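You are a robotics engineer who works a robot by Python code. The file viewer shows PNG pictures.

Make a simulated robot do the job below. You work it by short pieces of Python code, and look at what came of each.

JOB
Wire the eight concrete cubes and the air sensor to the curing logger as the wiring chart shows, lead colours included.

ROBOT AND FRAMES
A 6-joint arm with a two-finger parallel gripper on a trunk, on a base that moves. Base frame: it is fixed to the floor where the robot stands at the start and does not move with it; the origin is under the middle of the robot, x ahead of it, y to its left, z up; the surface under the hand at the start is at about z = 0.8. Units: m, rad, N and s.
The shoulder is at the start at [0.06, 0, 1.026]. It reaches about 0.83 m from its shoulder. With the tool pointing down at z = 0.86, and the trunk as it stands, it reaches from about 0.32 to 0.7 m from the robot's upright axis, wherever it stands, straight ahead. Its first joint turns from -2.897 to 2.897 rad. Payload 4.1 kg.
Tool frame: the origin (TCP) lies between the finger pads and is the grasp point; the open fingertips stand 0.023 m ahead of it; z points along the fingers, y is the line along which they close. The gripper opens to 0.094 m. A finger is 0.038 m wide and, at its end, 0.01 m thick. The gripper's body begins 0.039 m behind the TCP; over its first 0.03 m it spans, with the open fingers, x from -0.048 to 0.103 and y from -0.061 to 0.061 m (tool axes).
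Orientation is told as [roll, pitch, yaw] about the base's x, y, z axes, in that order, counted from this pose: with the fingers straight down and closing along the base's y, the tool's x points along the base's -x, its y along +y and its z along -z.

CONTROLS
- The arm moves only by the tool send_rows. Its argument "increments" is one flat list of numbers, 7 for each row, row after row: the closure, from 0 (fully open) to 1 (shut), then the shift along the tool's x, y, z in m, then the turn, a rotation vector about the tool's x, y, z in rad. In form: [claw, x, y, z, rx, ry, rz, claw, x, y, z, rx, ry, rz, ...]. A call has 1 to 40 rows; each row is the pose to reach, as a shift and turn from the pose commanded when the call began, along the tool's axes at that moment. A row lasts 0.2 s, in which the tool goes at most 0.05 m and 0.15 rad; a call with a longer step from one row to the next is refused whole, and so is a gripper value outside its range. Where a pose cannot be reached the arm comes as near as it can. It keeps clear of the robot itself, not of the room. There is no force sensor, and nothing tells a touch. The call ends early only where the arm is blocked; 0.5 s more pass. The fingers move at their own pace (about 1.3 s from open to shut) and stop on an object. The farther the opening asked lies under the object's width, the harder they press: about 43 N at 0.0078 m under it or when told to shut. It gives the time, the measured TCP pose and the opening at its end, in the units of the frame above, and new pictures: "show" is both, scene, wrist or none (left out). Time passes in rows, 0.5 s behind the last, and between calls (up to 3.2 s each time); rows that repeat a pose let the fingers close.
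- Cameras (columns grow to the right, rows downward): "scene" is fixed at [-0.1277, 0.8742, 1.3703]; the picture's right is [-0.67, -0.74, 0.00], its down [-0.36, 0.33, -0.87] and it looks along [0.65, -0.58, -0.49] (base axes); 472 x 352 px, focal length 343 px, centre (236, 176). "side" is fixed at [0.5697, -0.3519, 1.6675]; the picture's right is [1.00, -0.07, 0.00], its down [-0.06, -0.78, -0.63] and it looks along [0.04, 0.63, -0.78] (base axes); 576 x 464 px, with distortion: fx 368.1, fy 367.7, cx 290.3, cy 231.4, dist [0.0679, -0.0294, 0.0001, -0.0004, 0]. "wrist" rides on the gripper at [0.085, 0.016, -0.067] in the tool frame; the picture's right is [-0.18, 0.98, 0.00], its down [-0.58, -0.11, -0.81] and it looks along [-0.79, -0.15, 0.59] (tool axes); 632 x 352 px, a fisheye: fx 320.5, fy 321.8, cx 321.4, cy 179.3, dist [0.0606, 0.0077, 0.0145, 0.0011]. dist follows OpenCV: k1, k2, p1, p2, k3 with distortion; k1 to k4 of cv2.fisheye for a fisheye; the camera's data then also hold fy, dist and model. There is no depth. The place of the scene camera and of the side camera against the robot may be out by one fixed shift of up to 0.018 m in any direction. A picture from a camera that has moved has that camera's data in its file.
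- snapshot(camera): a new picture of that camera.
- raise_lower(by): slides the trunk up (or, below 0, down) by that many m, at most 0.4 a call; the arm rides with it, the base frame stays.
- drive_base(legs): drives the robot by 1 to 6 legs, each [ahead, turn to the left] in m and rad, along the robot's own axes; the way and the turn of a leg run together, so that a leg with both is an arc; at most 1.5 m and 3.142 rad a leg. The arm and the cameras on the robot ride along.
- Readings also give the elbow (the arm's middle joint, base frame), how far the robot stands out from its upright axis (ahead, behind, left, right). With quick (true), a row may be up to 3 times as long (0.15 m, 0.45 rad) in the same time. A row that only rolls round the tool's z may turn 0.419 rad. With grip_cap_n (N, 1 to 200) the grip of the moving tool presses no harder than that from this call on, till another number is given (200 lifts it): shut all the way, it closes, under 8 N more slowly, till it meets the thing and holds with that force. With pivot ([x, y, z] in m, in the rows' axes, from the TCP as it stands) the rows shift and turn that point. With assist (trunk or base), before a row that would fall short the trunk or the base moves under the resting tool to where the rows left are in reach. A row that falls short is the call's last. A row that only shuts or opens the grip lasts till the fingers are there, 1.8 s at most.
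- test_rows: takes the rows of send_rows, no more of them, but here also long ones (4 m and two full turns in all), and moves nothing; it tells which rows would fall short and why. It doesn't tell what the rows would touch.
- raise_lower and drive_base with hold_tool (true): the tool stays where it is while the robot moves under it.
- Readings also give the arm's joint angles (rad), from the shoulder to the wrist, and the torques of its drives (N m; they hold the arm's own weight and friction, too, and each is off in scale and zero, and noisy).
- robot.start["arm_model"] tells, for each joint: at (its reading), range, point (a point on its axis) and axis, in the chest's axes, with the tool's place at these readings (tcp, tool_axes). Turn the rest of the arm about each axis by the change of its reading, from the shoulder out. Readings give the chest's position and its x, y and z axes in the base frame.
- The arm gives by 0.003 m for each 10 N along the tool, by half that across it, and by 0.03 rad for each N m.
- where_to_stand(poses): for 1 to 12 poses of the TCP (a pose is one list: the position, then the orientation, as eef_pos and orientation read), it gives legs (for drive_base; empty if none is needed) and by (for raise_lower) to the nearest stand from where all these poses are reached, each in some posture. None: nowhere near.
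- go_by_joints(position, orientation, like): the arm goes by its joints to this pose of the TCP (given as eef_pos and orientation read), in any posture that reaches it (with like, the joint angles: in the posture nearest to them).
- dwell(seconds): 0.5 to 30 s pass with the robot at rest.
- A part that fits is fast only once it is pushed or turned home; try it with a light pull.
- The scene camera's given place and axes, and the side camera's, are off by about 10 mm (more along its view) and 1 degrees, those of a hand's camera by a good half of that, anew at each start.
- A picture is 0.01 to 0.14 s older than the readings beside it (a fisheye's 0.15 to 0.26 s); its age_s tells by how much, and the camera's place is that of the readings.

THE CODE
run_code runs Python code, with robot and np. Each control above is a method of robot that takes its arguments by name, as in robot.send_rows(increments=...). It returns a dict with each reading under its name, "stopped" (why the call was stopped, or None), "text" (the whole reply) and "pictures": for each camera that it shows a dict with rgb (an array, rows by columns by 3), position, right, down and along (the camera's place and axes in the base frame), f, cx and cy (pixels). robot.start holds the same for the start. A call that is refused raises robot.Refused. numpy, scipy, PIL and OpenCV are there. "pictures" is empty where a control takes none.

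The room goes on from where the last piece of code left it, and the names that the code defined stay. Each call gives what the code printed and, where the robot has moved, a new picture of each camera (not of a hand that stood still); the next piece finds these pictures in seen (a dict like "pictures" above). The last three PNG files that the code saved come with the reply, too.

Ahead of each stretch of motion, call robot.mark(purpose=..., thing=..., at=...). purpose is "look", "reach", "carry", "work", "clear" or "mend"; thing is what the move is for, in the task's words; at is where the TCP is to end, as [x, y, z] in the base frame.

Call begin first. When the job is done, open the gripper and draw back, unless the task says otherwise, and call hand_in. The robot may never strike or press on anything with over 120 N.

Request:
begin()

```text
The code runs in /workdir/runs/start0.
clock: 0.0
eef_pos: [0.4221, -0.0878, 1.1614]
orientation: [0.002, -0.001, 0.0]
opening: 0.0943
joint angles: [0.239, -0.01, 0.0, 1.688, 0.0, 1.464, -0.239]
joint torques: [0.55, -8.75, 0.04, -7.88, -0.03, -0.1, -0.03]
elbow: [0.0931, -0.0068, 1.3347]
trunk travel left (down, up): [-0.456, 0.134]
robot x, y, heading: [0.0015, 0.0004, -0.001]
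stands out: [0.469, 0.255, 0.288, 0.268]
chest position: [-0.0002, 0.0009, 1.0267]
chest axes: [[1.0, 0.0, 0.0], [0.0, 1.0, 0.0], [0.0, 0.0, 1.0]]
at 0 s; pictures: scene, wrist, side
```

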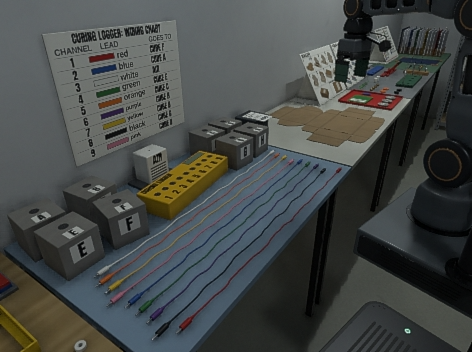

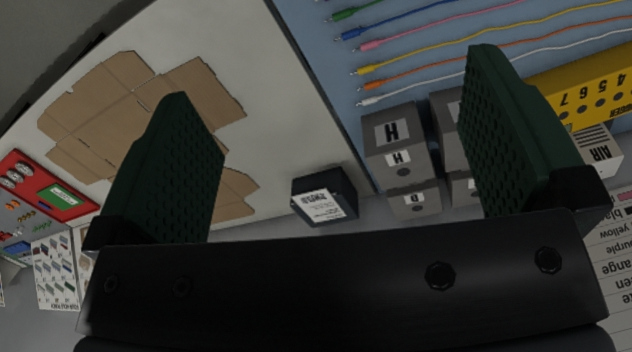

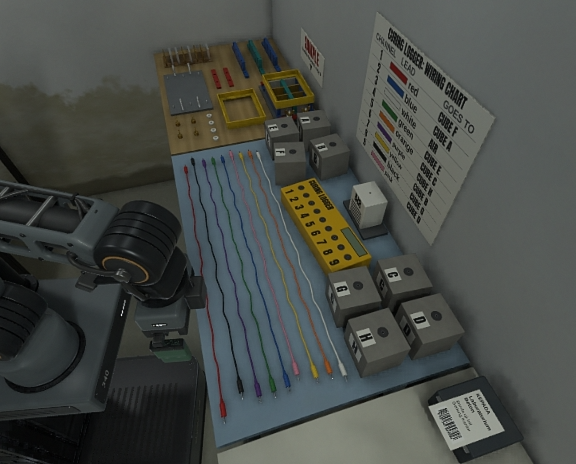

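```python
import json
print({k:(v if k!='pictures' else None) for k,v in robot.start.items()})
from PIL import Image
for k,p in robot.start['pictures'].items():
    print(k,{a:b for a,b in p.items() if a!='rgb'}, p['rgb'].shape)
def up(rgb,box,s,name):
    im=Image.fromarray(rgb).crop(box); im=im.resize((int(im.width*s),int(im.height*s)),Image.BICUBIC); im.save(name)
P=robot.start['pictures']
up(P['scene']['rgb'],(30,10,200,180),6,'a.png')
up(P['side']['rgb'],(150,90,480,440),3.5,'b.png')
up(P['scene']['rgb'],(0,100,360,352),3.5,'c.png')
```

```text
{'stopped': None, 'text': 'clock: 0.0\neef_pos: [0.4221, -0.0878, 1.1614]\norientation: [0.002, -0.001, 0.0]\nopening: 0.0943\njoint angles: [0.239, -0.01, 0.0, 1.688, 0.0, 1.464, -0.239]\njoint torques: [0.55, -8.75, 0.04, -7.88, -0.03, -0.1, -0.03]\nelbow: [0.0931, -0.0068, 1.3347]\ntrunk travel left (down, up): [-0.456, 0.134]\nrobot x, y, heading: [0.0015, 0.0004, -0.001]\nstands out: [0.469, 0.255, 0.288, 0.268]\nchest position: [-0.0002, 0.0009, 1.0267]\nchest axes: [[1.0, 0.0, 0.0], [0.0, 1.0, 0.0], [0.0, 0.0, 1.0]]', 'clock': 0.0, 'eef_pos': [0.4221, -0.0878, 1.1614], 'orientation': [0.002, -0.001, 0.0], 'opening': 0.0943, 'joint angles': [0.239, -0.01, 0.0, 1.688, 0.0, 1.464, -0.239], 'joint torques': [0.55, -8.75, 0.04, -7.88, -0.03, -0.1, -0.03], 'elbow': [0.0931, -0.0068, 1.3347], 'trunk travel left (down, up)': [-0.456, 0.134], 'robot x, y, heading': [0.0015, 0.0004, -0.001], 'stands out': [0.469, 0.255, 0.288, 0.268], 'chest position': [-0.0002, 0.0009, 1.0267], 'chest axes': [[1.0, 0.0, 0.0], [0.0, 1.0, 0.0], [0.0, 0.0, 1.0]], 'pictures': None, 'arm_model': {'at': [0.23963, -0.0096, 0.0, 1.68738, 0.0, 1.46398, -0.23946], 'range': [[-2.86234, 2.86234], [-1.46608, 2.05949], [0.0, 0.0], [0.03491, 2.56563], [-2.86234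, 2.86234], [-2.00713, 2.00713], [-3.00197, 3.00197]], 'point': [[0.06, 0.0, -0.1608], [0.06, 0.0, 0.0001], [0.0591, 0.0002, 0.0937], [0.0923, -0.0079, 0.3126], [0.2002, -0.0343, 0.3371], [0.4214, -0.0883, 0.3127], [0.4214, -0.0883, 0.2427]], 'axis': [[0.0, 0.0, -1.0], [0.2373, 0.9714, 0.0], [0.0, 0.0, 0.0], [0.2373, 0.9714, 0.0], [0.9659, -0.2359, -0.1067], [0.2373, 0.9714, 0.0], [-0.0001, 0.0, -1.0]], 'slides': [False, False, False, False, False, False, False], 'tcp': [0.4214, -0.0883, 0.1357], 'tool_axes': [[-1.0, 0.0, 0.0001], [0.0, 1.0, 0.0], [-0.0001, 0.0, -1.0]]}}
scene {'position': array([-0.1277,  0.8742,  1.3703]), 'right': array([-0.6671, -0.745 ,  0.    ]), 'down': array([-0.3642,  0.3261, -0.8724]), 'along': array([ 0.6499, -0.582 , -0.4888]), 'f': 342.8, 'cx': 236.0, 'cy': 176.0, 'age_s': 0.105} (352, 472, 3)
wrist {'position': array([ 0.3363, -0.0707,  1.2289]), 'right': array([ 1.844e-01,  9.828e-01, -3.000e-04]), 'down': array([ 0.5825, -0.109 ,  0.8055]), 'along': array([ 0.7917, -0.1487, -0.5926]), 'f': 320.5, 'cx': 321.4, 'cy': 179.3, 'fy': 321.8, 'dist': array([0.0606, 0.0077, 0.0145, 0.0011]), 'model': 'fisheye', 'age_s': 0.229} (352, 632, 3)
side {'position': array([ 0.5697, -0.3519,  1.6675]), 'right': array([ 0.9975, -0.071 ,  0.    ]), 'down': array([-0.0553, -0.7767, -0.6274]), 'along': array([ 0.0445,  0.6258, -0.7787]), 'f': 368.1, 'cx': 290.3, 'cy': 231.4, 'fy': 367.7, 'dist': array([ 0.0679, -0.0294,  0.0001, -0.0004,  0.    ]), 'model': 'radial', 'age_s': 0.089} (464, 576, 3)
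at 0 s; pictures: a.png, b.png, c.png
```

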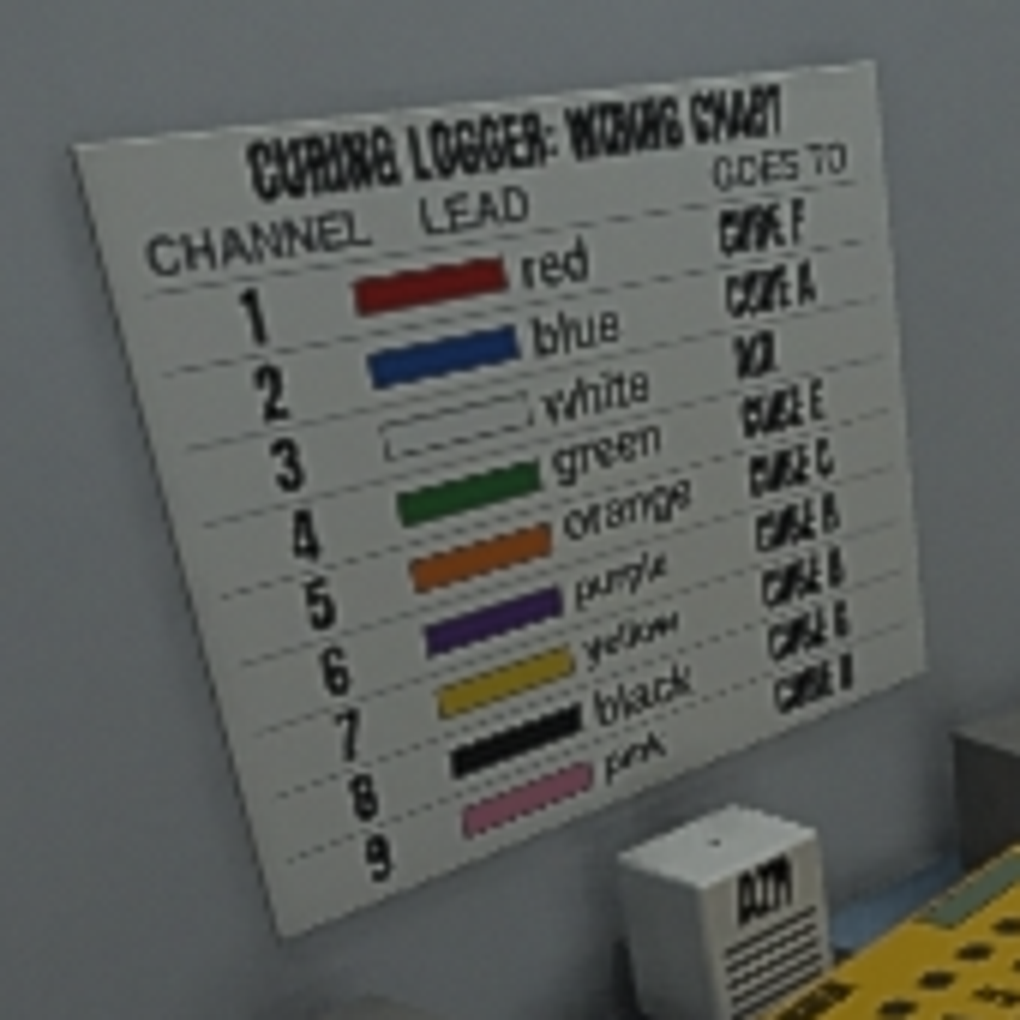

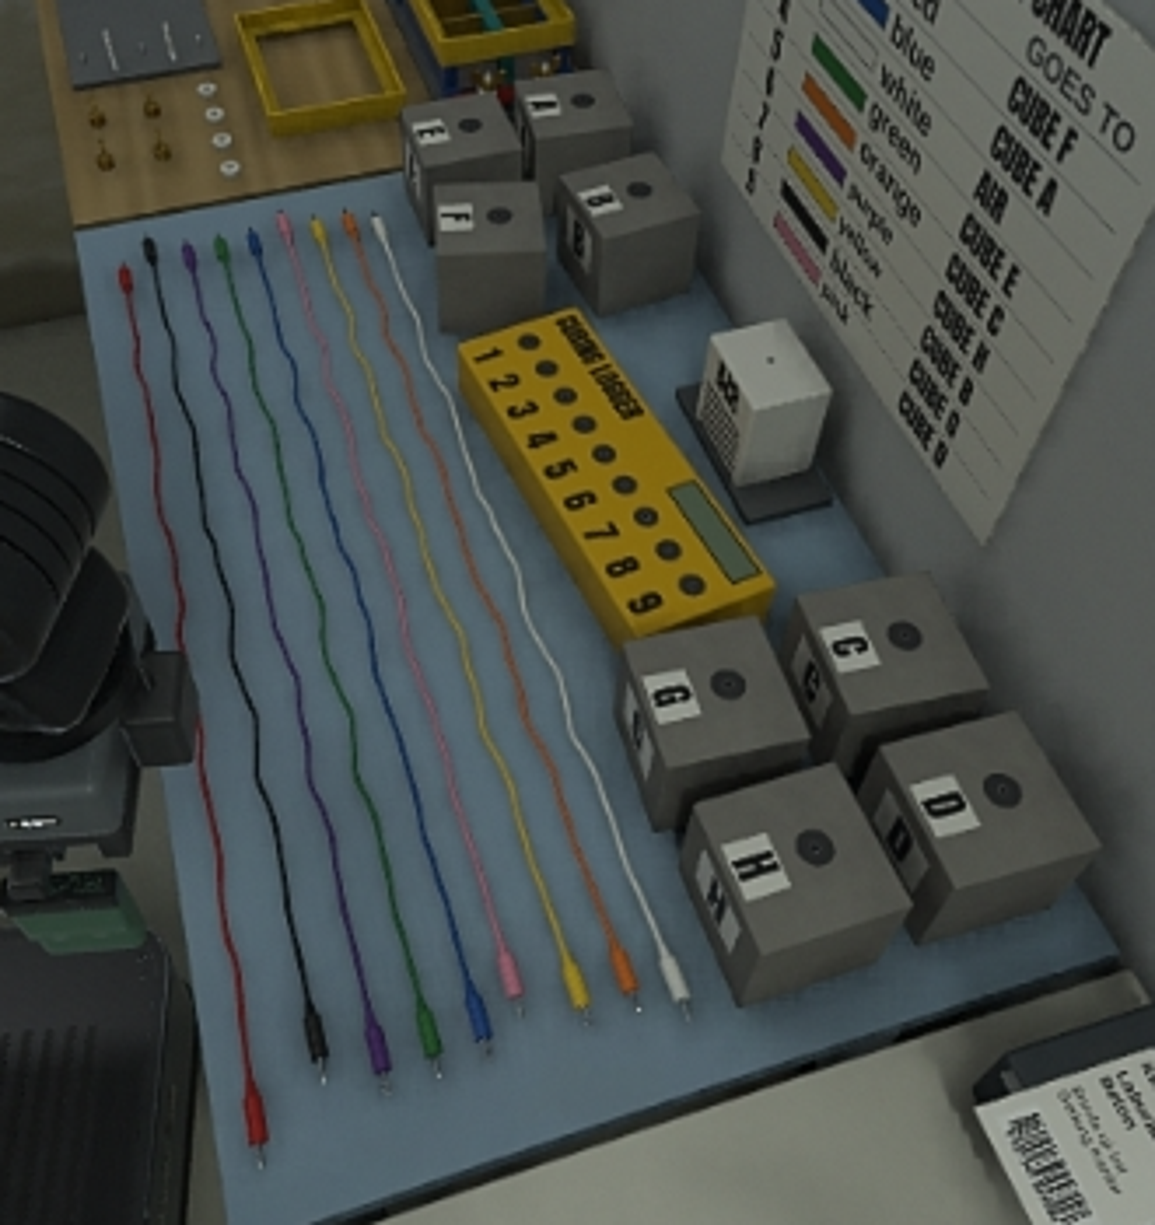

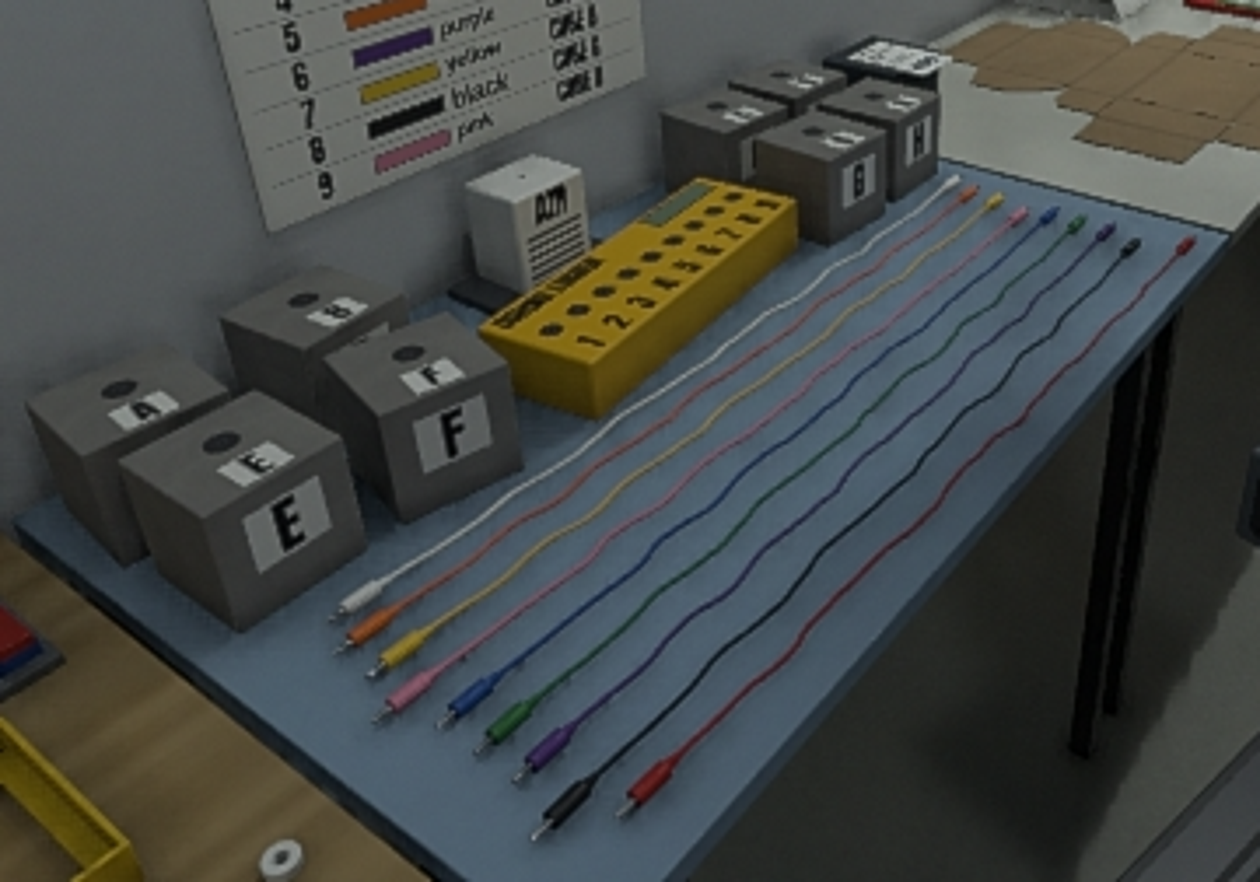

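```python
import cv2
up(P['side']['rgb'],(350,0,500,250),4.5,'a.png')
up(P['wrist']['rgb'],(300,0,632,230),4,'b.png')
def ray(p,u,v):
    m=p.get('model')
    x=(u-p['cx'])/p['f']; y=(v-p['cy'])/p.get('fy',p['f'])
    if m=='fisheye':
        k=p['dist']; td=np.hypot(x,y); t=td
        for _ in range(30):
            t=t-(t*(1+k[0]*t**2+k[1]*t**4+k[2]*t**6+k[3]*t**8)-td)/(1+3*k[0]*t**2+5*k[1]*t**4+7*k[2]*t**6+9*k[3]*t**8)
        s=np.sin(t)/max(td,1e-9); d=np.array([x*s,y*s,np.cos(t)])
    elif m=='radial':
        K=np.array([[p['f'],0,p['cx']],[0,p['fy'],p['cy']],[0,0,1]])
        q=cv2.undistortPoints(np.array([[[u,v]]],float),K,np.array(p['dist']))[0,0]; d=np.array([q[0],q[1],1])
    else: d=np.array([x,y,1])
    w=d[0]*np.array(p['right'])+d[1]*np.array(p['down'])+d[2]*np.array(p['along'])
    return np.array(p['position']),w/np.linalg.norm(w)
def proj(p,X):
    X=np.atleast_2d(X)-np.array(p['position'])
    c=np.stack([X@np.array(p['right']),X@np.array(p['down']),X@np.array(p['along'])],1)
    m=p.get('model')
    if m=='fisheye':
        k=p['dist']; r=np.hypot(c[:,0],c[:,1]); t=np.arctan2(r,c[:,2]); td=t*(1+k[0]*t**2+k[1]*t**4+k[2]*t**6+k[3]*t**8)
        x=c[:,0]/np.maximum(r,1e-9)*td; y=c[:,1]/np.maximum(r,1e-9)*td
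    else:
        x=c[:,0]/c[:,2]; y=c[:,1]/c[:,2]
        if m=='radial':
            k=p['dist']; r2=x*x+y*y; g=1+k[0]*r2+k[1]*r2**2+k[4]*r2**3
            x,y=x*g+2*k[2]*x*y+k[3]*(r2+2*x*x), y*g+k[2]*(r2+2*y*y)+2*k[3]*x*y
    return np.stack([p['cx']+p['f']*x,p['cy']+p.get('fy',p['f'])*y],1)
def tri(obs):
    A=np.zeros((3,3));b=np.zeros(3);R=[]
    for p,u,v in obs:
        o,d=ray(p,u,v); M=np.eye(3)-np.outer(d,d); A+=M;b+=M@o;R.append((o,M))
    X=np.linalg.solve(A,b)
    return X,[round(float(np.linalg.norm(M@(X-o))),4) for o,M in R]
def onz(p,u,v,z):
    o,d=ray(p,u,v); return o+d*(z-o[2])/d[2]
sd=lambda x,y:(150+x/3.5-.5,90+y/3.5-.5)
sc=lambda x,y:(x/3.5-.5,100+y/3.5-.5)
pairs={'A':((582,100),(119,388)),'B':((638,189),(303,300)),'E':((470,125),(222,441)),'F':((498,215),(408,353)),'C':((904,635),(716,106)),'G':((728,684),(815,131)),'H':((815,848),(874,96)),'D':((1002,790),(781,75)),'air':((771,360),(521,176)),'1':((528,342),(551,330)),'9':((692,585),(733,197)),
'redL':((125,279),(650,782)),'redR':((256,1120),(1185,246)),'whL':((380,226),(362,597)),'whR':((675,980),(950,183))}
for k,(a,b) in pairs.items():
    X,e=tri([(P['side'],*sd(*a)),(P['scene'],*sc(*b))]); print(k,X.round(4),e)
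```

```text
A [0.7385 0.7842 0.8831] [0.008, 0.008]
B [0.7757 0.6391 0.8818] [0.008, 0.008]
E [0.6217 0.7506 0.8843] [0.0069, 0.0069]
F [0.6398 0.6114 0.8835] [0.006, 0.006]
C [0.8969 0.1305 0.8757] [0.0057, 0.0057]
G [0.764  0.0991 0.8772] [0.0045, 0.0045]
H [ 0.7982 -0.0217  0.8748] [0.0033, 0.0033]
D [0.9286 0.0093 0.8735] [0.0054, 0.0054]
air [0.8537 0.3976 0.8886] [0.007, 0.007]
1 [0.658  0.4849 0.8411] [0.0053, 0.0053]
9 [0.7628 0.2119 0.8367] [0.0046, 0.0046]
redL [0.271  0.6534 0.7936] [0.0025, 0.0025]
redR [ 0.4384 -0.1309  0.7838] [0.002, 0.002]
whL [0.5236 0.715  0.7919] [0.0069, 0.0069]
whR [ 0.7124 -0.0659  0.7805] [0.0009, 0.0009]
at 0 s; pictures: a.png, b.png
```

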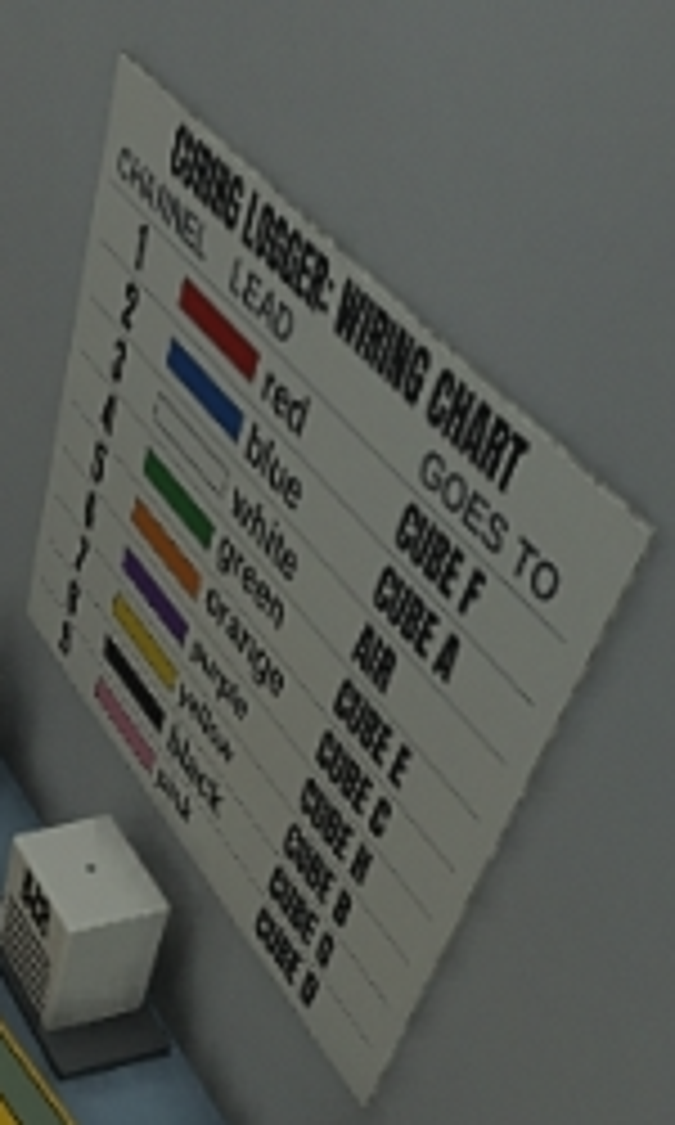

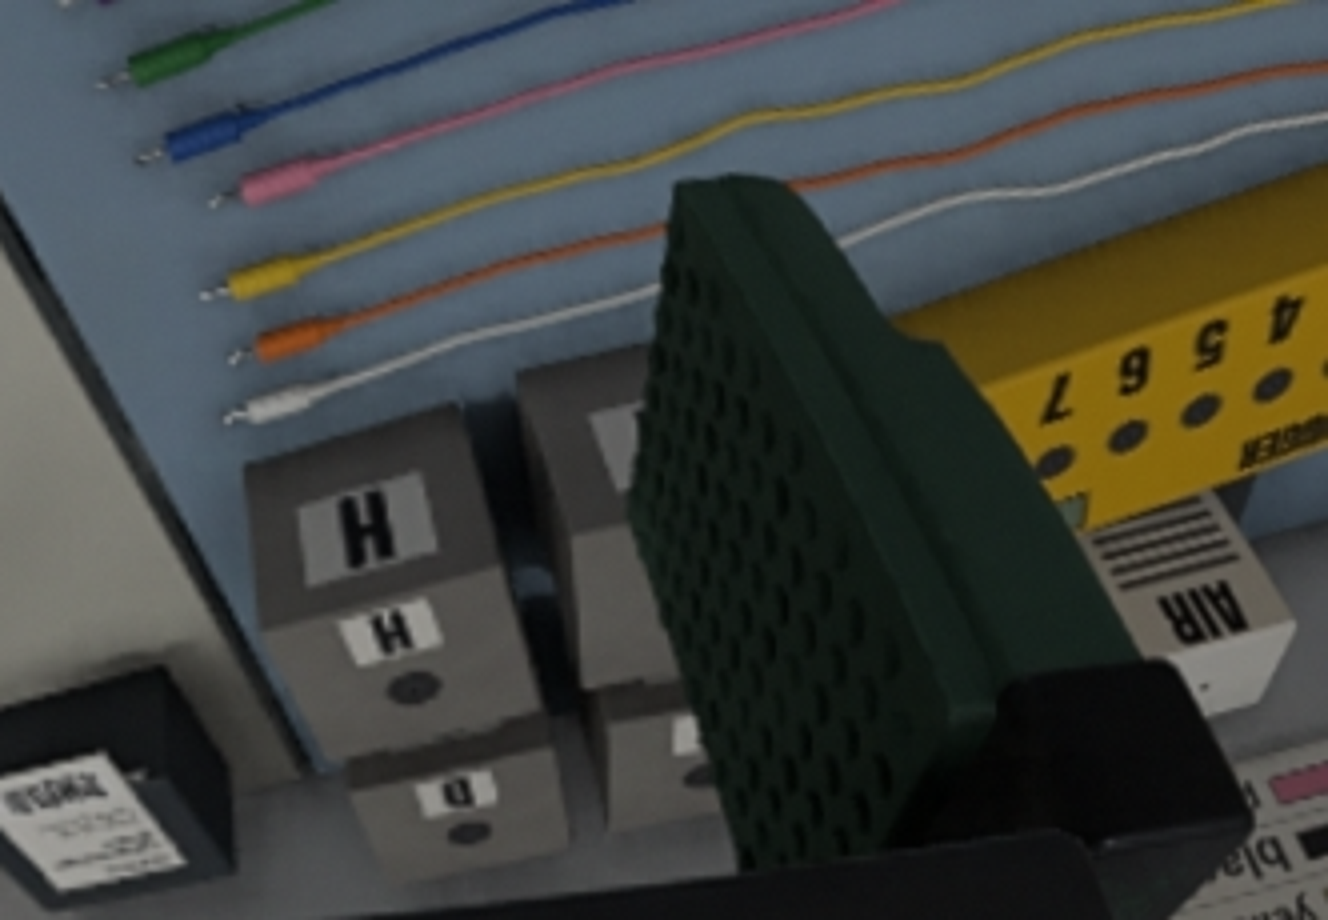

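```python
def bright(rgb,g=0.6): return (255*(rgb/255.)**g).astype(np.uint8)
W=bright(P['wrist']['rgb'],0.55)
up(W,(60,70,260,270),5,'a.png')
up(W,(430,30,630,230),5,'b.png')
up(bright(P['side']['rgb']),(0,170,260,464),4,'c.png')
```

```text
at 0 s; pictures: a.png, b.png, c.png
```

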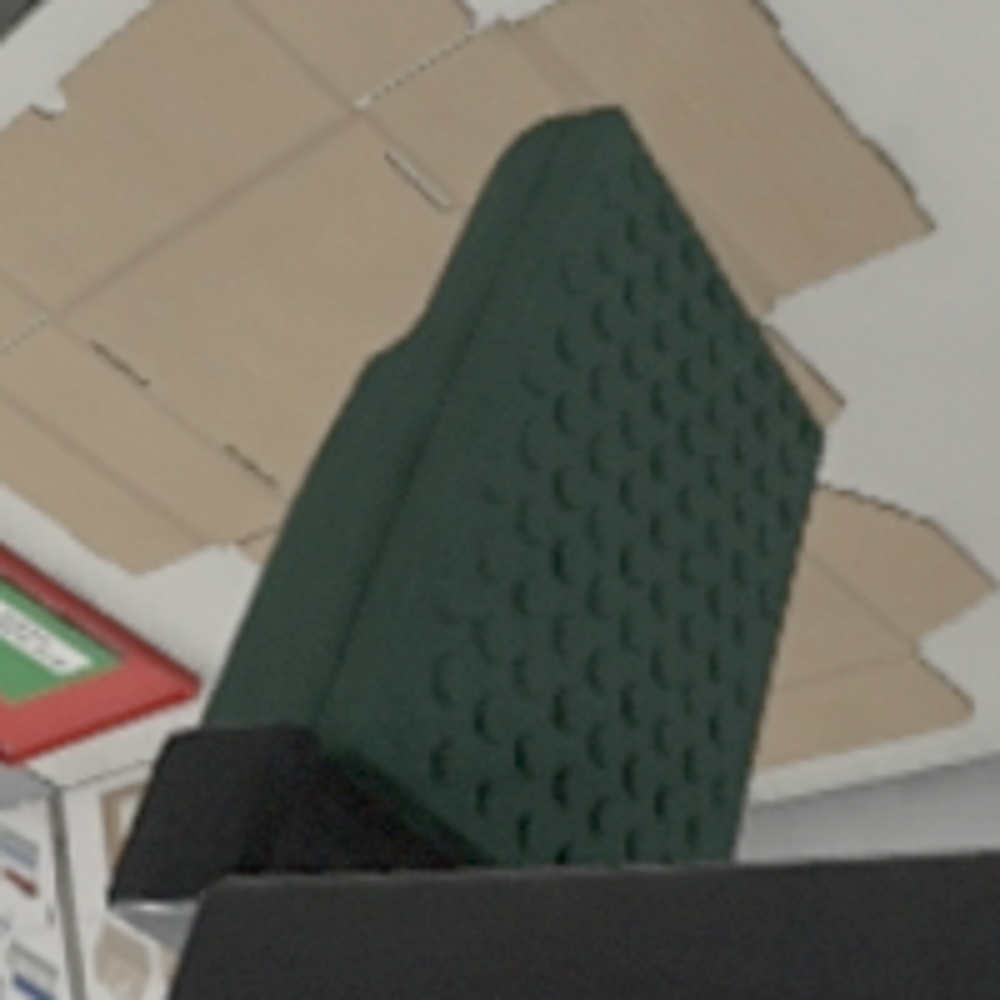

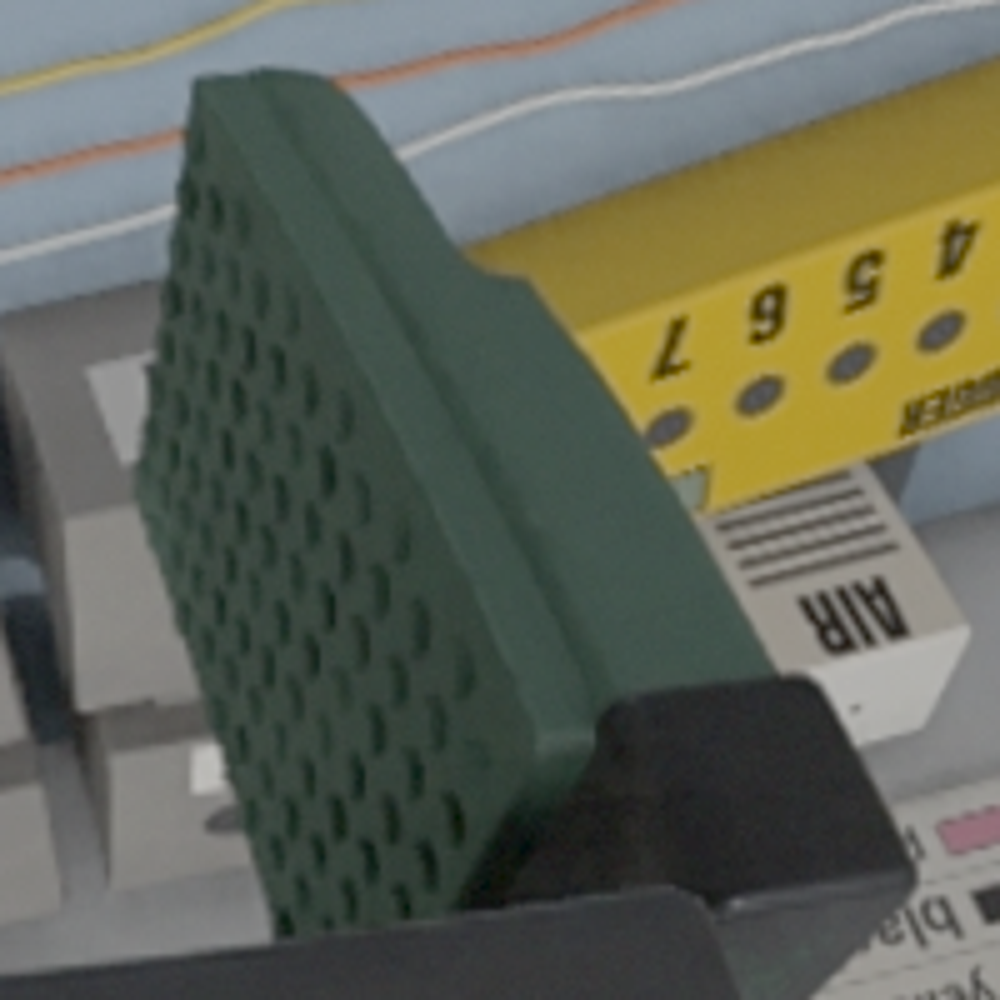

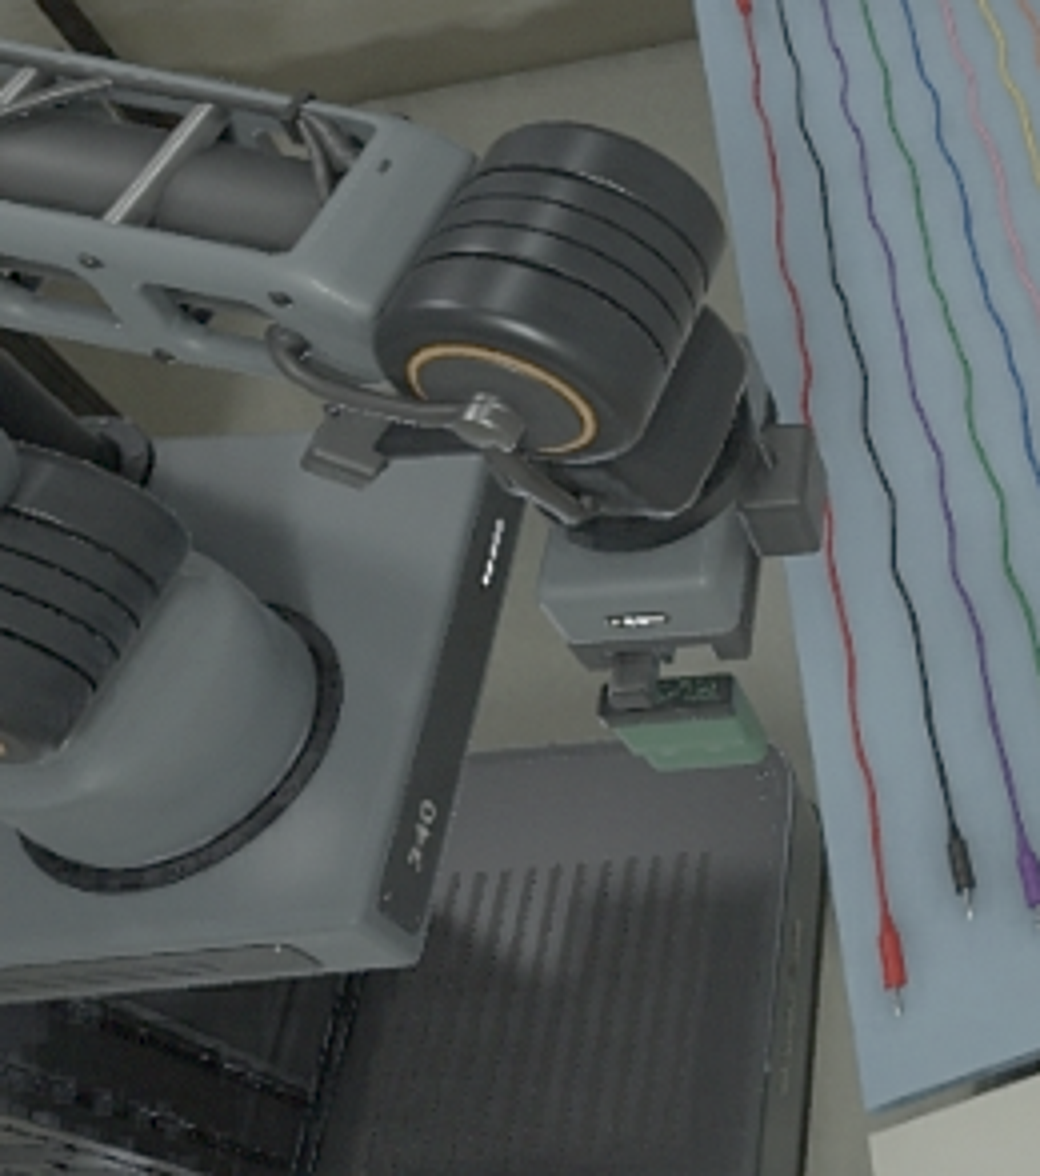

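```python
from scipy.spatial.transform import Rotation as Rot
R0=np.diag([-1.,1,-1])
def ori2R(o): return Rot.from_euler('xyz',o).as_matrix()@R0
def R2ori(R): return Rot.from_matrix(R@R0.T).as_euler('xyz')
s=robot.start
Rt=ori2R(s['orientation']); pt=np.array(s['eef_pos'])
w=P['wrist']
camT={**w,'position':Rt.T@(w['position']-pt),'right':Rt.T@w['right'],'down':Rt.T@w['down'],'along':Rt.T@w['along']}
print({k:np.round(camT[k],4) for k in['position','right','down','along']})
def ony(p,u,v,y):
    o,d=ray(p,u,v); return o+d*(y-o[1])/d[1]
for (x,y) in [(620,107),(823,432),(733,860),(385,760),(490,860)]:
    print('L',ony(camT,60+x/5-.5,70+y/5-.5,-0.0471).round(4))
for (x,y) in [(195,80),(137,490),(275,935),(535,735),(530,790),(460,905)]:
    print('R',ony(camT,430+x/5-.5,30+y/5-.5,0.0471).round(4))
S=P['side']; C=P['scene']
c4=lambda x,y:(x/4-.5,170+y/4-.5)
for z in (0.83,0.87):
    print('plate',z,[onz(S,*c4(*q),z).round(3) for q in [(370,920),(490,455)]])
for z in (0.15,0.25,0.35):
    print('base',z,[onz(S,*c4(*q),z).round(3) for q in [(780,745),(770,1170),(470,755)]], [onz(C,*q,z).round(3) for q in [(372,302),(440,330),(325,350)]])
print('table',[onz(S,*sd(*q),0.785).round(3) for q in [(75,232),(232,1220),(1118,958),(400,175),(700,275)]])
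print('plate scene',[onz(C,*q,0.85).round(3) for q in [(357,230),(412,192)]])
up(bright(C['rgb']),(250,150,472,352),4.5,'a.png')
```

```text
{'position': array([ 0.0857,  0.0172, -0.0676]), 'right': array([-0.1844,  0.9828,  0.0024]), 'down': array([-0.5833, -0.1074, -0.8051]), 'along': array([-0.7911, -0.1499,  0.5931])}
L [ 0.0259 -0.0471  0.0256]
L [-0.0133 -0.0471  0.0261]
L [-0.0139 -0.0471 -0.0166]
L [ 0.0242 -0.0471 -0.029 ]
L [ 0.0132 -0.0471 -0.0298]
R [0.0402 0.0471 0.0041]
R [0.0108 0.0471 0.0033]
R [ 0.0092  0.0471 -0.0284]
R [ 0.0398  0.0471 -0.0377]
R [ 0.0381  0.0471 -0.0388]
R [ 0.0299  0.0471 -0.0388]
plate 0.83 [array([ 0.171, -0.101,  0.83 ]), array([0.17, 0.18, 0.83])]
plate 0.87 [array([ 0.19 , -0.113,  0.87 ]), array([0.189, 0.154, 0.87 ])]
base 0.15 [array([0.216, 0.238, 0.15 ]), array([ 0.245, -0.131,  0.15 ]), array([-0.096,  0.254,  0.15 ])] [array([ 0.251, -0.268,  0.15 ]), array([-0.004, -0.344,  0.15 ]), array([0.255, 0.075, 0.15 ])]
base 0.25 [array([0.239, 0.199, 0.25 ]), array([ 0.266, -0.146,  0.25 ]), array([-0.052,  0.214,  0.25 ])] [array([ 0.22 , -0.174,  0.25 ]), array([-0.014, -0.244,  0.25 ]), array([0.223, 0.141, 0.25 ])]
base 0.35 [array([0.262, 0.16 , 0.35 ]), array([ 0.287, -0.16 ,  0.35 ]), array([-0.008,  0.174,  0.35 ])] [array([ 0.189, -0.081,  0.35 ]), array([-0.024, -0.144,  0.35 ]), array([0.192, 0.206, 0.35 ])]
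table [array([0.211, 0.742, 0.785]), array([ 0.425, -0.186,  0.785]), array([ 1.011, -0.07 ,  0.785]), array([0.551, 0.816, 0.785]), array([0.851, 0.631, 0.785])]
plate scene [array([0.169, 0.215, 0.85 ]), array([ 0.158, -0.059,  0.85 ])]
at 0 s; pictures: a.png
```

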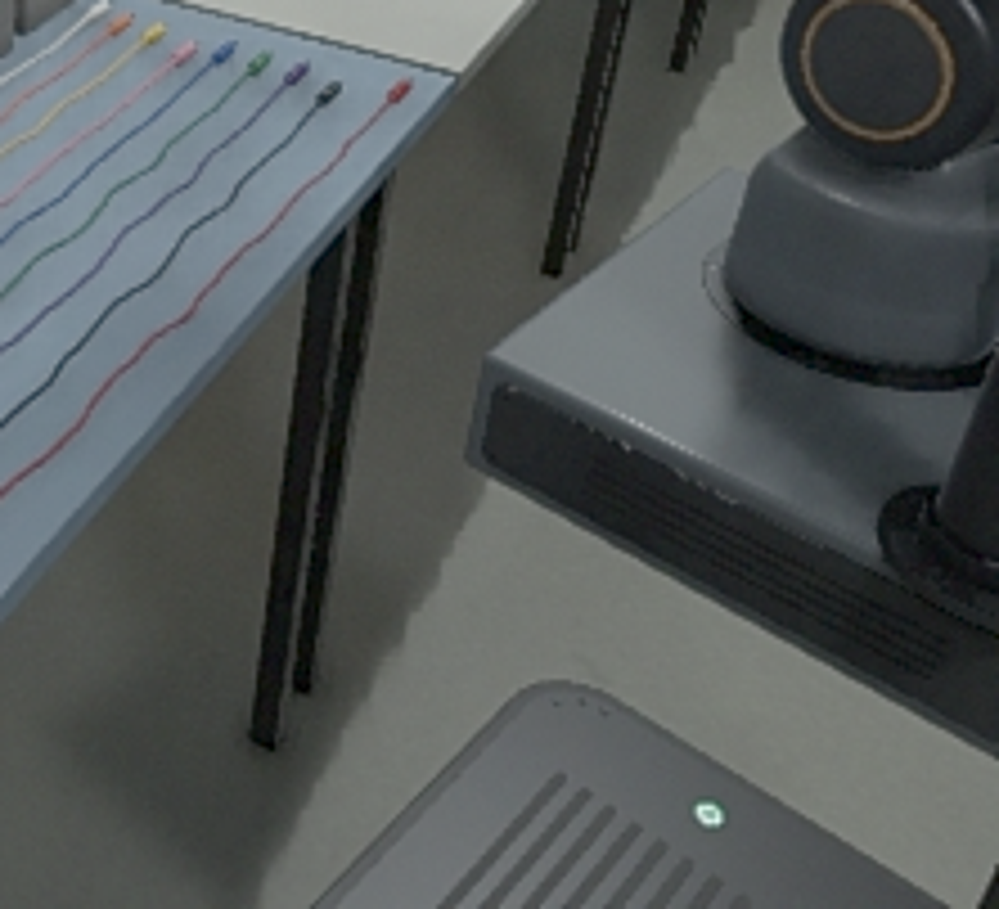

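```python
cT=dict(camT); cT['position']=np.array([0.0722,0.01135,-0.062])
def onplane(p,u,v,ax,val):
    o,d=ray(p,u,v); return o+d*(val-o[ax])/d[ax]
for q in [(102,246),(320,232),(566,208),(78,330),(608,315)]:
    print('body edge',q,onplane(cT,*q,2,-0.039).round(4), onplane(cT,*q,0,0.048).round(4))
for q in [(82,250),(92,217),(612,204),(592,165)]:
    print('mount',q,onplane(cT,*q,0,0.019).round(4))
th=0.235
N=np.array([np.cos(th),np.sin(th),0]);L=np.array([-np.sin(th),np.cos(th),0]);Z=np.array([0,0,1.])
TB=np.stack([N,L,Z],1)
tb=lambda X:np.asarray(X)@TB
print('plug red',[tb(onz(S,*sd(*q),0.791)).round(4) for q in [(250,1070),(253,1095),(258,1142),(262,1168)]])
print('white R',tb(onz(S,*sd(675,980),0.791)).round(3),'H corners',[tb(onz(S,*sd(*q),0.785)).round(3) for q in [(742,1003),(682,880),(660,830)]],[tb(onz(S,*sd(*q),0.885)).round(3) for q in [(755,958),(693,802),(835,760),(910,900)]])
print('white L',tb(onz(S,*sd(380,226),0.791)).round(3),'E/F corners',[tb(onz(S,*sd(*q),0.785)).round(3) for q in [(430,243),(440,332)]],[tb(onz(S,*sd(*q),0.885)).round(3) for q in [(400,107),(425,167),(435,183),(437,256)]])
print('scene white L',tb(onz(C,*sc(362,597),0.791)).round(3),[tb(onz(C,*sc(*q),0.785)).round(3) for q in [(240,632),(367,543),(405,522),(523,468),(595,418),(797,252),(830,245),(885,212),(893,200),(938,172)]],'white R',tb(onz(C,*sc(950,183),0.791)).round(3))
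for q in [(350,990),(310,1170)]: print('col',[onplane(S,*c4(*q),1,y).round(3) for y in(-0.1,-0.05)])
print('plate corner',[onplane(C,250+x/4.5,150+y/4.5,0,0.17).round(3) for x,y in [(490,355),(468,458)]])
# box on the wrist
print('box',[onplane(S,*c4(*q),1,-0.11).round(3) for q in [(820,550),(755,555),(812,480),(740,485)]],'cam',[onplane(S,*c4(*q),1,-0.085).round(3) for q in [(302,465),(365,485)]],'finger',[onplane(S,*c4(*q),1,-0.145).round(3) for q in [(655,770),(760,762)]])
up(bright(C['rgb']),(320,0,400,100),10,'a.png')
```

```text
body edge (102, 246) [ 0.0268 -0.044  -0.039 ] [ 0.048  -0.0181 -0.0497]
body edge (320, 232) [ 0.0279  0.0028 -0.039 ] [ 0.048   0.0067 -0.0494]
body edge (566, 208) [ 0.0262  0.0443 -0.039 ] [ 0.048   0.0287 -0.0499]
body edge (78, 330) [-0.1243 -0.2262 -0.039 ] [ 0.048  -0.0179 -0.0592]
body edge (608, 315) [-0.1499  0.1719 -0.039 ] [ 0.048   0.0288 -0.0595]
mount (82, 250) [ 0.019  -0.0607 -0.0361]
mount (92, 217) [ 0.019  -0.0617 -0.0263]
mount (612, 204) [ 0.019   0.0605 -0.0361]
mount (592, 165) [ 0.019   0.0607 -0.0262]
plug red [array([ 0.3963, -0.2021,  0.791 ]), array([ 0.3954, -0.2172,  0.791 ]), array([ 0.3935, -0.2445,  0.791 ]), array([ 0.3932, -0.2593,  0.791 ])]
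white R [ 0.676 -0.232  0.791] H corners [array([ 0.714, -0.258,  0.785]), array([ 0.709, -0.169,  0.785]), array([ 0.708, -0.129,  0.785])] [array([ 0.705, -0.261,  0.885]), array([ 0.709, -0.157,  0.885]), array([ 0.811, -0.157,  0.885]), array([ 0.811, -0.256,  0.885])]
white L [0.682 0.582 0.791] E/F corners [array([0.726, 0.547, 0.785]), array([0.699, 0.416, 0.785])] [array([0.726, 0.644, 0.885]), array([0.724, 0.541, 0.885]), array([0.726, 0.514, 0.885]), array([0.699, 0.412, 0.885])]
scene white L [0.668 0.573 0.791] [array([0.712, 0.634, 0.785]), array([0.715, 0.535, 0.785]), array([0.711, 0.505, 0.785]), array([0.687, 0.413, 0.785]), array([0.687, 0.335, 0.785]), array([0.718, 0.012, 0.785]), array([ 0.699, -0.02 ,  0.785]), array([ 0.693, -0.117,  0.785]), array([ 0.702, -0.147,  0.785]), array([ 0.698, -0.24 ,  0.785])] white R [ 0.666 -0.21   0.791]
col [array([ 0.108, -0.1  ,  0.699]), array([ 0.016, -0.05 ,  0.507])]
col [array([-0.141, -0.1  ,  0.164]), array([-0.283, -0.05 , -0.135])]
plate corner [array([0.17 , 0.204, 0.847]), array([0.17 , 0.203, 0.773])]
box [array([ 0.471, -0.11 ,  1.214]), array([ 0.449, -0.11 ,  1.214]), array([ 0.476, -0.11 ,  1.26 ]), array([ 0.454, -0.11 ,  1.26 ])] cam [array([ 0.312, -0.085,  1.249]), array([ 0.325, -0.085,  1.234])] finger [array([ 0.398, -0.145,  1.121]), array([ 0.435, -0.145,  1.121])]
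at 0 s; pictures: a.png
```

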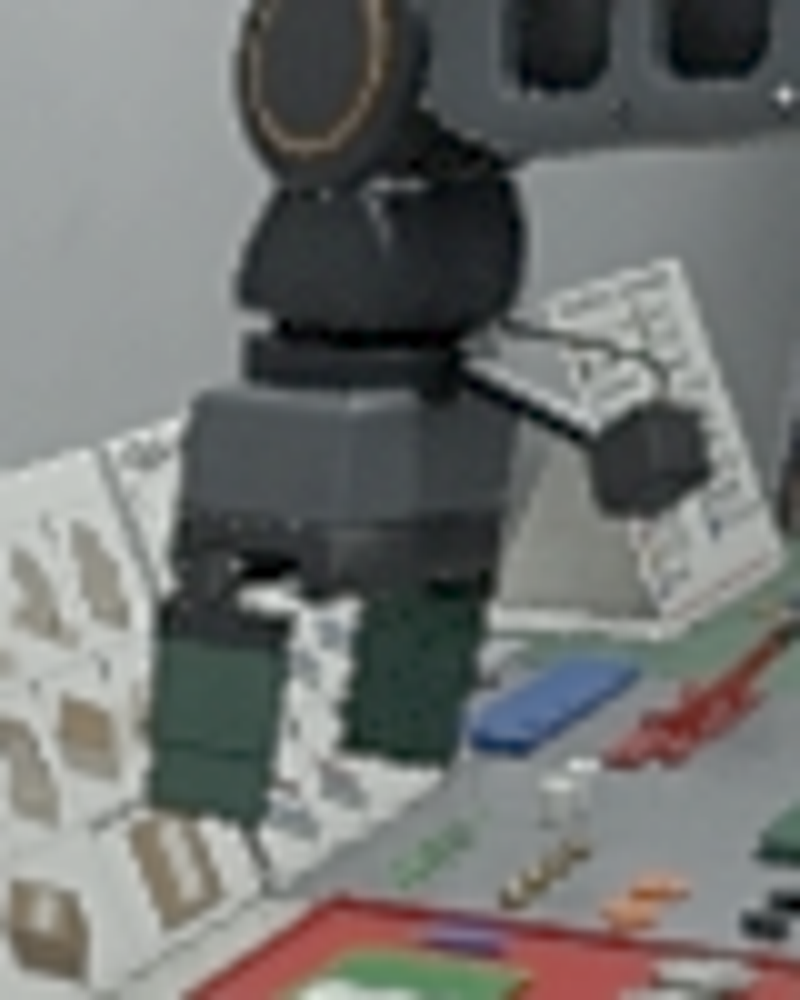

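```python
from scipy.optimize import least_squares
AM=robot.start['arm_model']; JI=[0,1,3,4,5,6]
q0=np.array(AM['at']); JP=np.array(AM['point']); JA=np.array(AM['axis']); RNG=np.array(AM['range'])
def fk(q,full=False):
    R=np.eye(3); t=np.zeros(3); pts=[]
    for i,j in enumerate(JI):
        pts.append(R@JP[j]+t)
        Rj=Rot.from_rotvec(JA[j]/np.linalg.norm(JA[j])*(q[i]-q0[j])).as_matrix()
        t=R@(JP[j]-Rj@JP[j])+t; R=R@Rj
    p=R@np.array(AM['tcp'])+t; Rr=R@np.array(AM['tool_axes']).T
    return (p,Rr,pts) if full else (p,Rr)
def ik(p,R,qi):
    def f(q):
        a,b=fk(q); return np.r_[a-p,0.2*Rot.from_matrix(b@R.T).as_rotvec(),1e-4*(q-qi)]
    r=least_squares(f,np.clip(qi,RNG[JI,0]+1e-3,RNG[JI,1]-1e-3),bounds=(RNG[JI,0],RNG[JI,1]))
    return r.x,np.linalg.norm(r.fun[:6])
T_=np.radians(60)
pT=np.array([np.cos(T_),0,np.sin(T_)]); vT=np.array([np.sin(T_),0,-np.cos(T_)])
def Rfrom(p,v):
    p=p/np.linalg.norm(p); v=v-p*(v@p); v=v/np.linalg.norm(v)
    return np.stack([p,v,np.cross(p,v)],1)@np.stack([pT,vT,np.cross(pT,vT)],1).T
# in table coordinates
def test(nb,lb,zc):
    ch=np.array([nb,lb,zc]); qi=q0[JI]
    for nm,X in dict(A=(0.902,0.589,.885),D=(0.905,-0.209,.885),B=(0.904,.439,.885),air=(.923,.186,.895),E=(.78,.583,.885),c1=(.754,.317,.84),c9=(.791,.027,.84)).items():
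        X=np.array(X); v=ch+[0.06,0,0]-X; v[2]=0
        if nm[0]=='c': v=np.array([-1,-.128,0])
        R=Rfrom(-Z,v); p=X+[0,0,0.015]-R@(0.046*pT-0.0225*vT)*1
        q,e=ik(p-ch,R,qi); print(nm,q.round(2),round(e,4))
    for nm,X,sg in [('whR',(0.676,-.232),-1),('whL',(.68,.58),1),('rR',(.395,-.232),-1),('rL',(.417,.571),1)]:
        R=Rfrom(np.array([0,sg,0.]),Z); p=np.array([*X,.791])-R@(0.016*pT-0.0225*vT)
        q,e=ik(p-ch,R,np.array([-sg*.5,0.5,1.7,sg*1,1,0])); print(nm,q.round(2),round(e,4),(fk(q,1)[2][4]+ch).round(3))
test(0.24,0.19,1.117)
print('legs',[tb(onz(C,250+x/4.5,150+y/4.5,0)).round(3) for x,y in [(265,745),(300,690)]])
tg=0.24*N+0.19*L
def arcs(legs):
    x=y=h=0; out=[]
    for a,t in legs:
        for i in range(20):
            x+=a/20*np.cos(h+t/40); y+=a/20*np.sin(h+t/40); h+=t/20; out.append((x,y,h))
    return np.array(out)
r=least_squares(lambda u:arcs([(u[0],u[1]),(u[2],th-u[1])])[-1,:2]-tg[:2],[0.1,1.3,0.2]); print(r.x,r.fun)
r=least_squares(lambda u:np.r_[arcs([(u[0],u[1]),(u[2],0),(u[0],th-u[1])])[-1,:2]-tg[:2],u[0]-0.05],[0.1,1.3,0.2]); print(r.x,r.fun)
```

```text
A [-0.59  1.11  0.94  0.    0.57  0.  ] 0.0
D [0.58 1.12 0.92 0.   0.58 0.  ] 0.0
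B [-0.39  0.87  1.4   0.    0.34  0.  ] 0.0
air [0.01 0.77 1.56 0.   0.28 0.  ] 0.0
E [-0.69  0.78  1.57  0.    0.26  0.  ] 0.0
c1 [-0.32  0.6   2.17  0.59 -0.17 -0.41] 0.0
c9 [ 0.44  0.7   1.95  1.42  0.27 -1.92] 0.0
whR [ 0.59  1.17  1.61 -1.94  0.88 -0.38] 0.0 [ 0.676 -0.063  0.902]
whL [-0.53  1.15  1.67  1.9   0.91  0.35] 0.0 [0.68  0.411 0.902]
rR [ 1.21  1.05  2.25 -2.81  1.2   0.06] 0.0 [ 0.395 -0.063  0.902]
rL [-1.07  1.06  2.33  2.69  1.27 -0.13] 0.0 [0.417 0.402 0.902]
legs [array([ 0.418, -0.216,  0.   ]), array([ 0.416, -0.303,  0.   ])]
[0.00574063 1.57823362 0.32479092] [-3.39092110e-09  3.00548145e-09]
[0.05       1.04567948 0.21698339] [ 2.22044605e-15 -5.96744876e-15  0.00000000e+00]
at 0 s; pictures: none, as the robot has not moved
```

```python
for a in [(0.14,0.19,1.027),(0.14,0.19,0.96),(0.24,0.19,1.10)]:
    print(a); test(*a)
tg=0.14*N+0.19*L
r=least_squares(lambda u:np.r_[arcs([(u[0],u[1]),(u[2],0),(u[0],th-u[1])])[-1,:2]-tg[:2],u[0]-0.03],[0.1,1.3,0.2]); print(r.x,r.fun)
legs1=[[r.x[0],r.x[1]],[r.x[2],0],[r.x[0],th-r.x[1]]]
A_=arcs(legs1); m=0
for x,y,h in A_:
    for c in [(0.18,0.21),(0.18,-0.12)]:
        X=np.array([x+c[0]*np.cos(h)-c[1]*np.sin(h),y+c[0]*np.sin(h)+c[1]*np.cos(h),0]); m=max(m,X@N)
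print('plate max n',m)
```

```text
(0.14, 0.19, 1.027)
A [-0.52  1.37  0.22  0.    0.92  0.  ] 0.0371
D [0.52 1.37 0.22 0.   0.91 0.  ] 0.0392
B [-0.34  1.13  0.63  0.    0.86  0.  ] 0.0
air [0.01 0.98 0.89 0.   0.75 0.  ] 0.0
E [-0.6   0.89  1.08  0.    0.65  0.  ] 0.0
c1 [-0.25  0.57  1.81 -0.24  0.26  0.34] 0.0
c9 [ 0.35  0.71  1.56  0.54  0.46 -0.92] 0.0
whR [ 0.49  1.1   1.34 -1.56  0.87 -0.84] 0.0 [ 0.676 -0.063  0.902]
whL [-0.43  1.07  1.4   1.54  0.91  0.79] 0.0 [0.68  0.411 0.902]
rR [ 0.91  0.75  2.26 -2.43  0.94 -0.1 ] 0.0 [ 0.395 -0.063  0.902]
rL [-0.77  0.74  2.31  2.3   0.98  0.08] 0.0 [0.417 0.402 0.902]
(0.14, 0.19, 0.96)
A [-0.52  1.27  0.22  0.    0.99  0.  ] 0.0444
D [0.52 1.27 0.22 0.   0.98 0.  ] 0.0464
B [-0.34  1.15  0.39  0.    1.08  0.  ] 0.0
air [0.01 0.94 0.76 0.   0.92 0.  ] 0.0
E [-0.6   0.83  0.99  0.    0.8   0.  ] 0.0
c1 [-0.25  0.44  1.77 -0.15  0.41  0.24] 0.0
c9 [ 0.35  0.6   1.52  0.42  0.6  -0.78] 0.0
whR [ 0.49  0.95  1.41 -1.48  0.88 -0.96] 0.0 [ 0.676 -0.063  0.902]
whL [-0.43  0.92  1.46  1.47  0.91  0.91] 0.0 [0.68  0.411 0.902]
rR [ 0.91  0.52  2.33 -2.34  0.82 -0.25] 0.0 [ 0.395 -0.063  0.902]
rL [-0.77  0.49  2.38  2.2   0.88  0.25] 0.0 [0.417 0.402 0.902]
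(0.24, 0.19, 1.1)
A [-0.59  1.08  0.94  0.    0.59  0.  ] 0.0
D [0.58 1.09 0.92 0.   0.6  0.  ] 0.0
B [-0.39  0.84  1.41  0.    0.37  0.  ] 0.0
air [0.01 0.74 1.56 0.   0.32 0.  ] 0.0
E [-0.69  0.75  1.58  0.    0.29  0.  ] 0.0
c1 [-0.32  0.55  2.18  0.75 -0.14 -0.58] 0.0
c9 [ 0.44  0.65  1.96  1.3   0.28 -1.79] 0.0
whR [ 0.59  1.12  1.65 -1.93  0.87 -0.4 ] 0.0 [ 0.676 -0.063  0.902]
whL [-0.53  1.1   1.71  1.89  0.91  0.37] 0.0 [0.68  0.411 0.902]
rR [ 1.21  0.99  2.29 -2.81  1.18  0.05] 0.0 [ 0.395 -0.063  0.902]
rL [-1.07  1.    2.37  2.68  1.25 -0.11] 0.0 [0.417 0.402 0.902]
[0.03       1.30474813 0.18710577] [ 7.01105840e-14 -4.13280521e-14  0.00000000e+00]
plate max n 0.34211855957713877
at 0 s; pictures: none, as the robot has not moved
```

```python
LOG=[]   # wrist pictures with readings
def keep(r,tag=''):
    global last
    last=r
    if r.get('pictures') and 'wrist' in r['pictures']:
        LOG.append(dict(tag=tag,pic=r['pictures']['wrist'],pos=np.array(r['eef_pos']),ori=np.array(r['orientation']),op=r['opening']))
    return r
keep(robot.start,'start')
tg=0.13*N+0.19*L
r=least_squares(lambda u:np.r_[arcs([(u[0],u[1]),(u[2],0),(u[0],th-u[1])])[-1,:2]-tg[:2],u[0]-0.035],[0.1,1.3,0.2])
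legs1=[[float(r.x[0]),float(r.x[1])],[float(r.x[2]),0.],[float(r.x[0]),float(th-r.x[1])]]; print(legs1)
end=tg+Rot.from_euler('z',th).apply([0.4221,-0.0878,1.1614])
robot.mark(purpose='reach',thing='white lead',at=end.round(3).tolist())
r=robot.drive_base(legs=legs1); print(r['text'])
r2=robot.snapshot(camera='wrist'); print(r2.keys()); print(r2['text'])
```

```text
[[0.035, 1.37309612889815], [0.17408026163472126, 0.0], [0.035, -1.13809612889815]]
clock: 7.8
eef_pos: [0.5095, 0.2416, 1.1627]
orientation: [-0.001, -0.001, 0.255]
opening: 0.0943
joint angles: [0.239, -0.009, 0.0, 1.686, 0.0, 1.464, -0.241]
joint torques: [0.4, -8.57, -0.19, -8.02, -0.06, -0.1, 0.01]
elbow: [0.1714, 0.2366, 1.3377]
trunk travel left (down, up): [-0.456, 0.134]
robot x, y, heading: [0.079, 0.2184, 0.249]
stands out: [0.47, 0.262, 0.288, 0.268]
chest position: [0.0795, 0.2203, 1.0264]
chest axes: [[0.9676, 0.2526, -0.0002], [-0.2526, 0.9676, 0.0], [0.0002, 0.0001, 1.0]]
dict_keys(['stopped', 'text', 'taken', 'pictures'])
taken
at 8 s; pictures: scene, wrist, side
```

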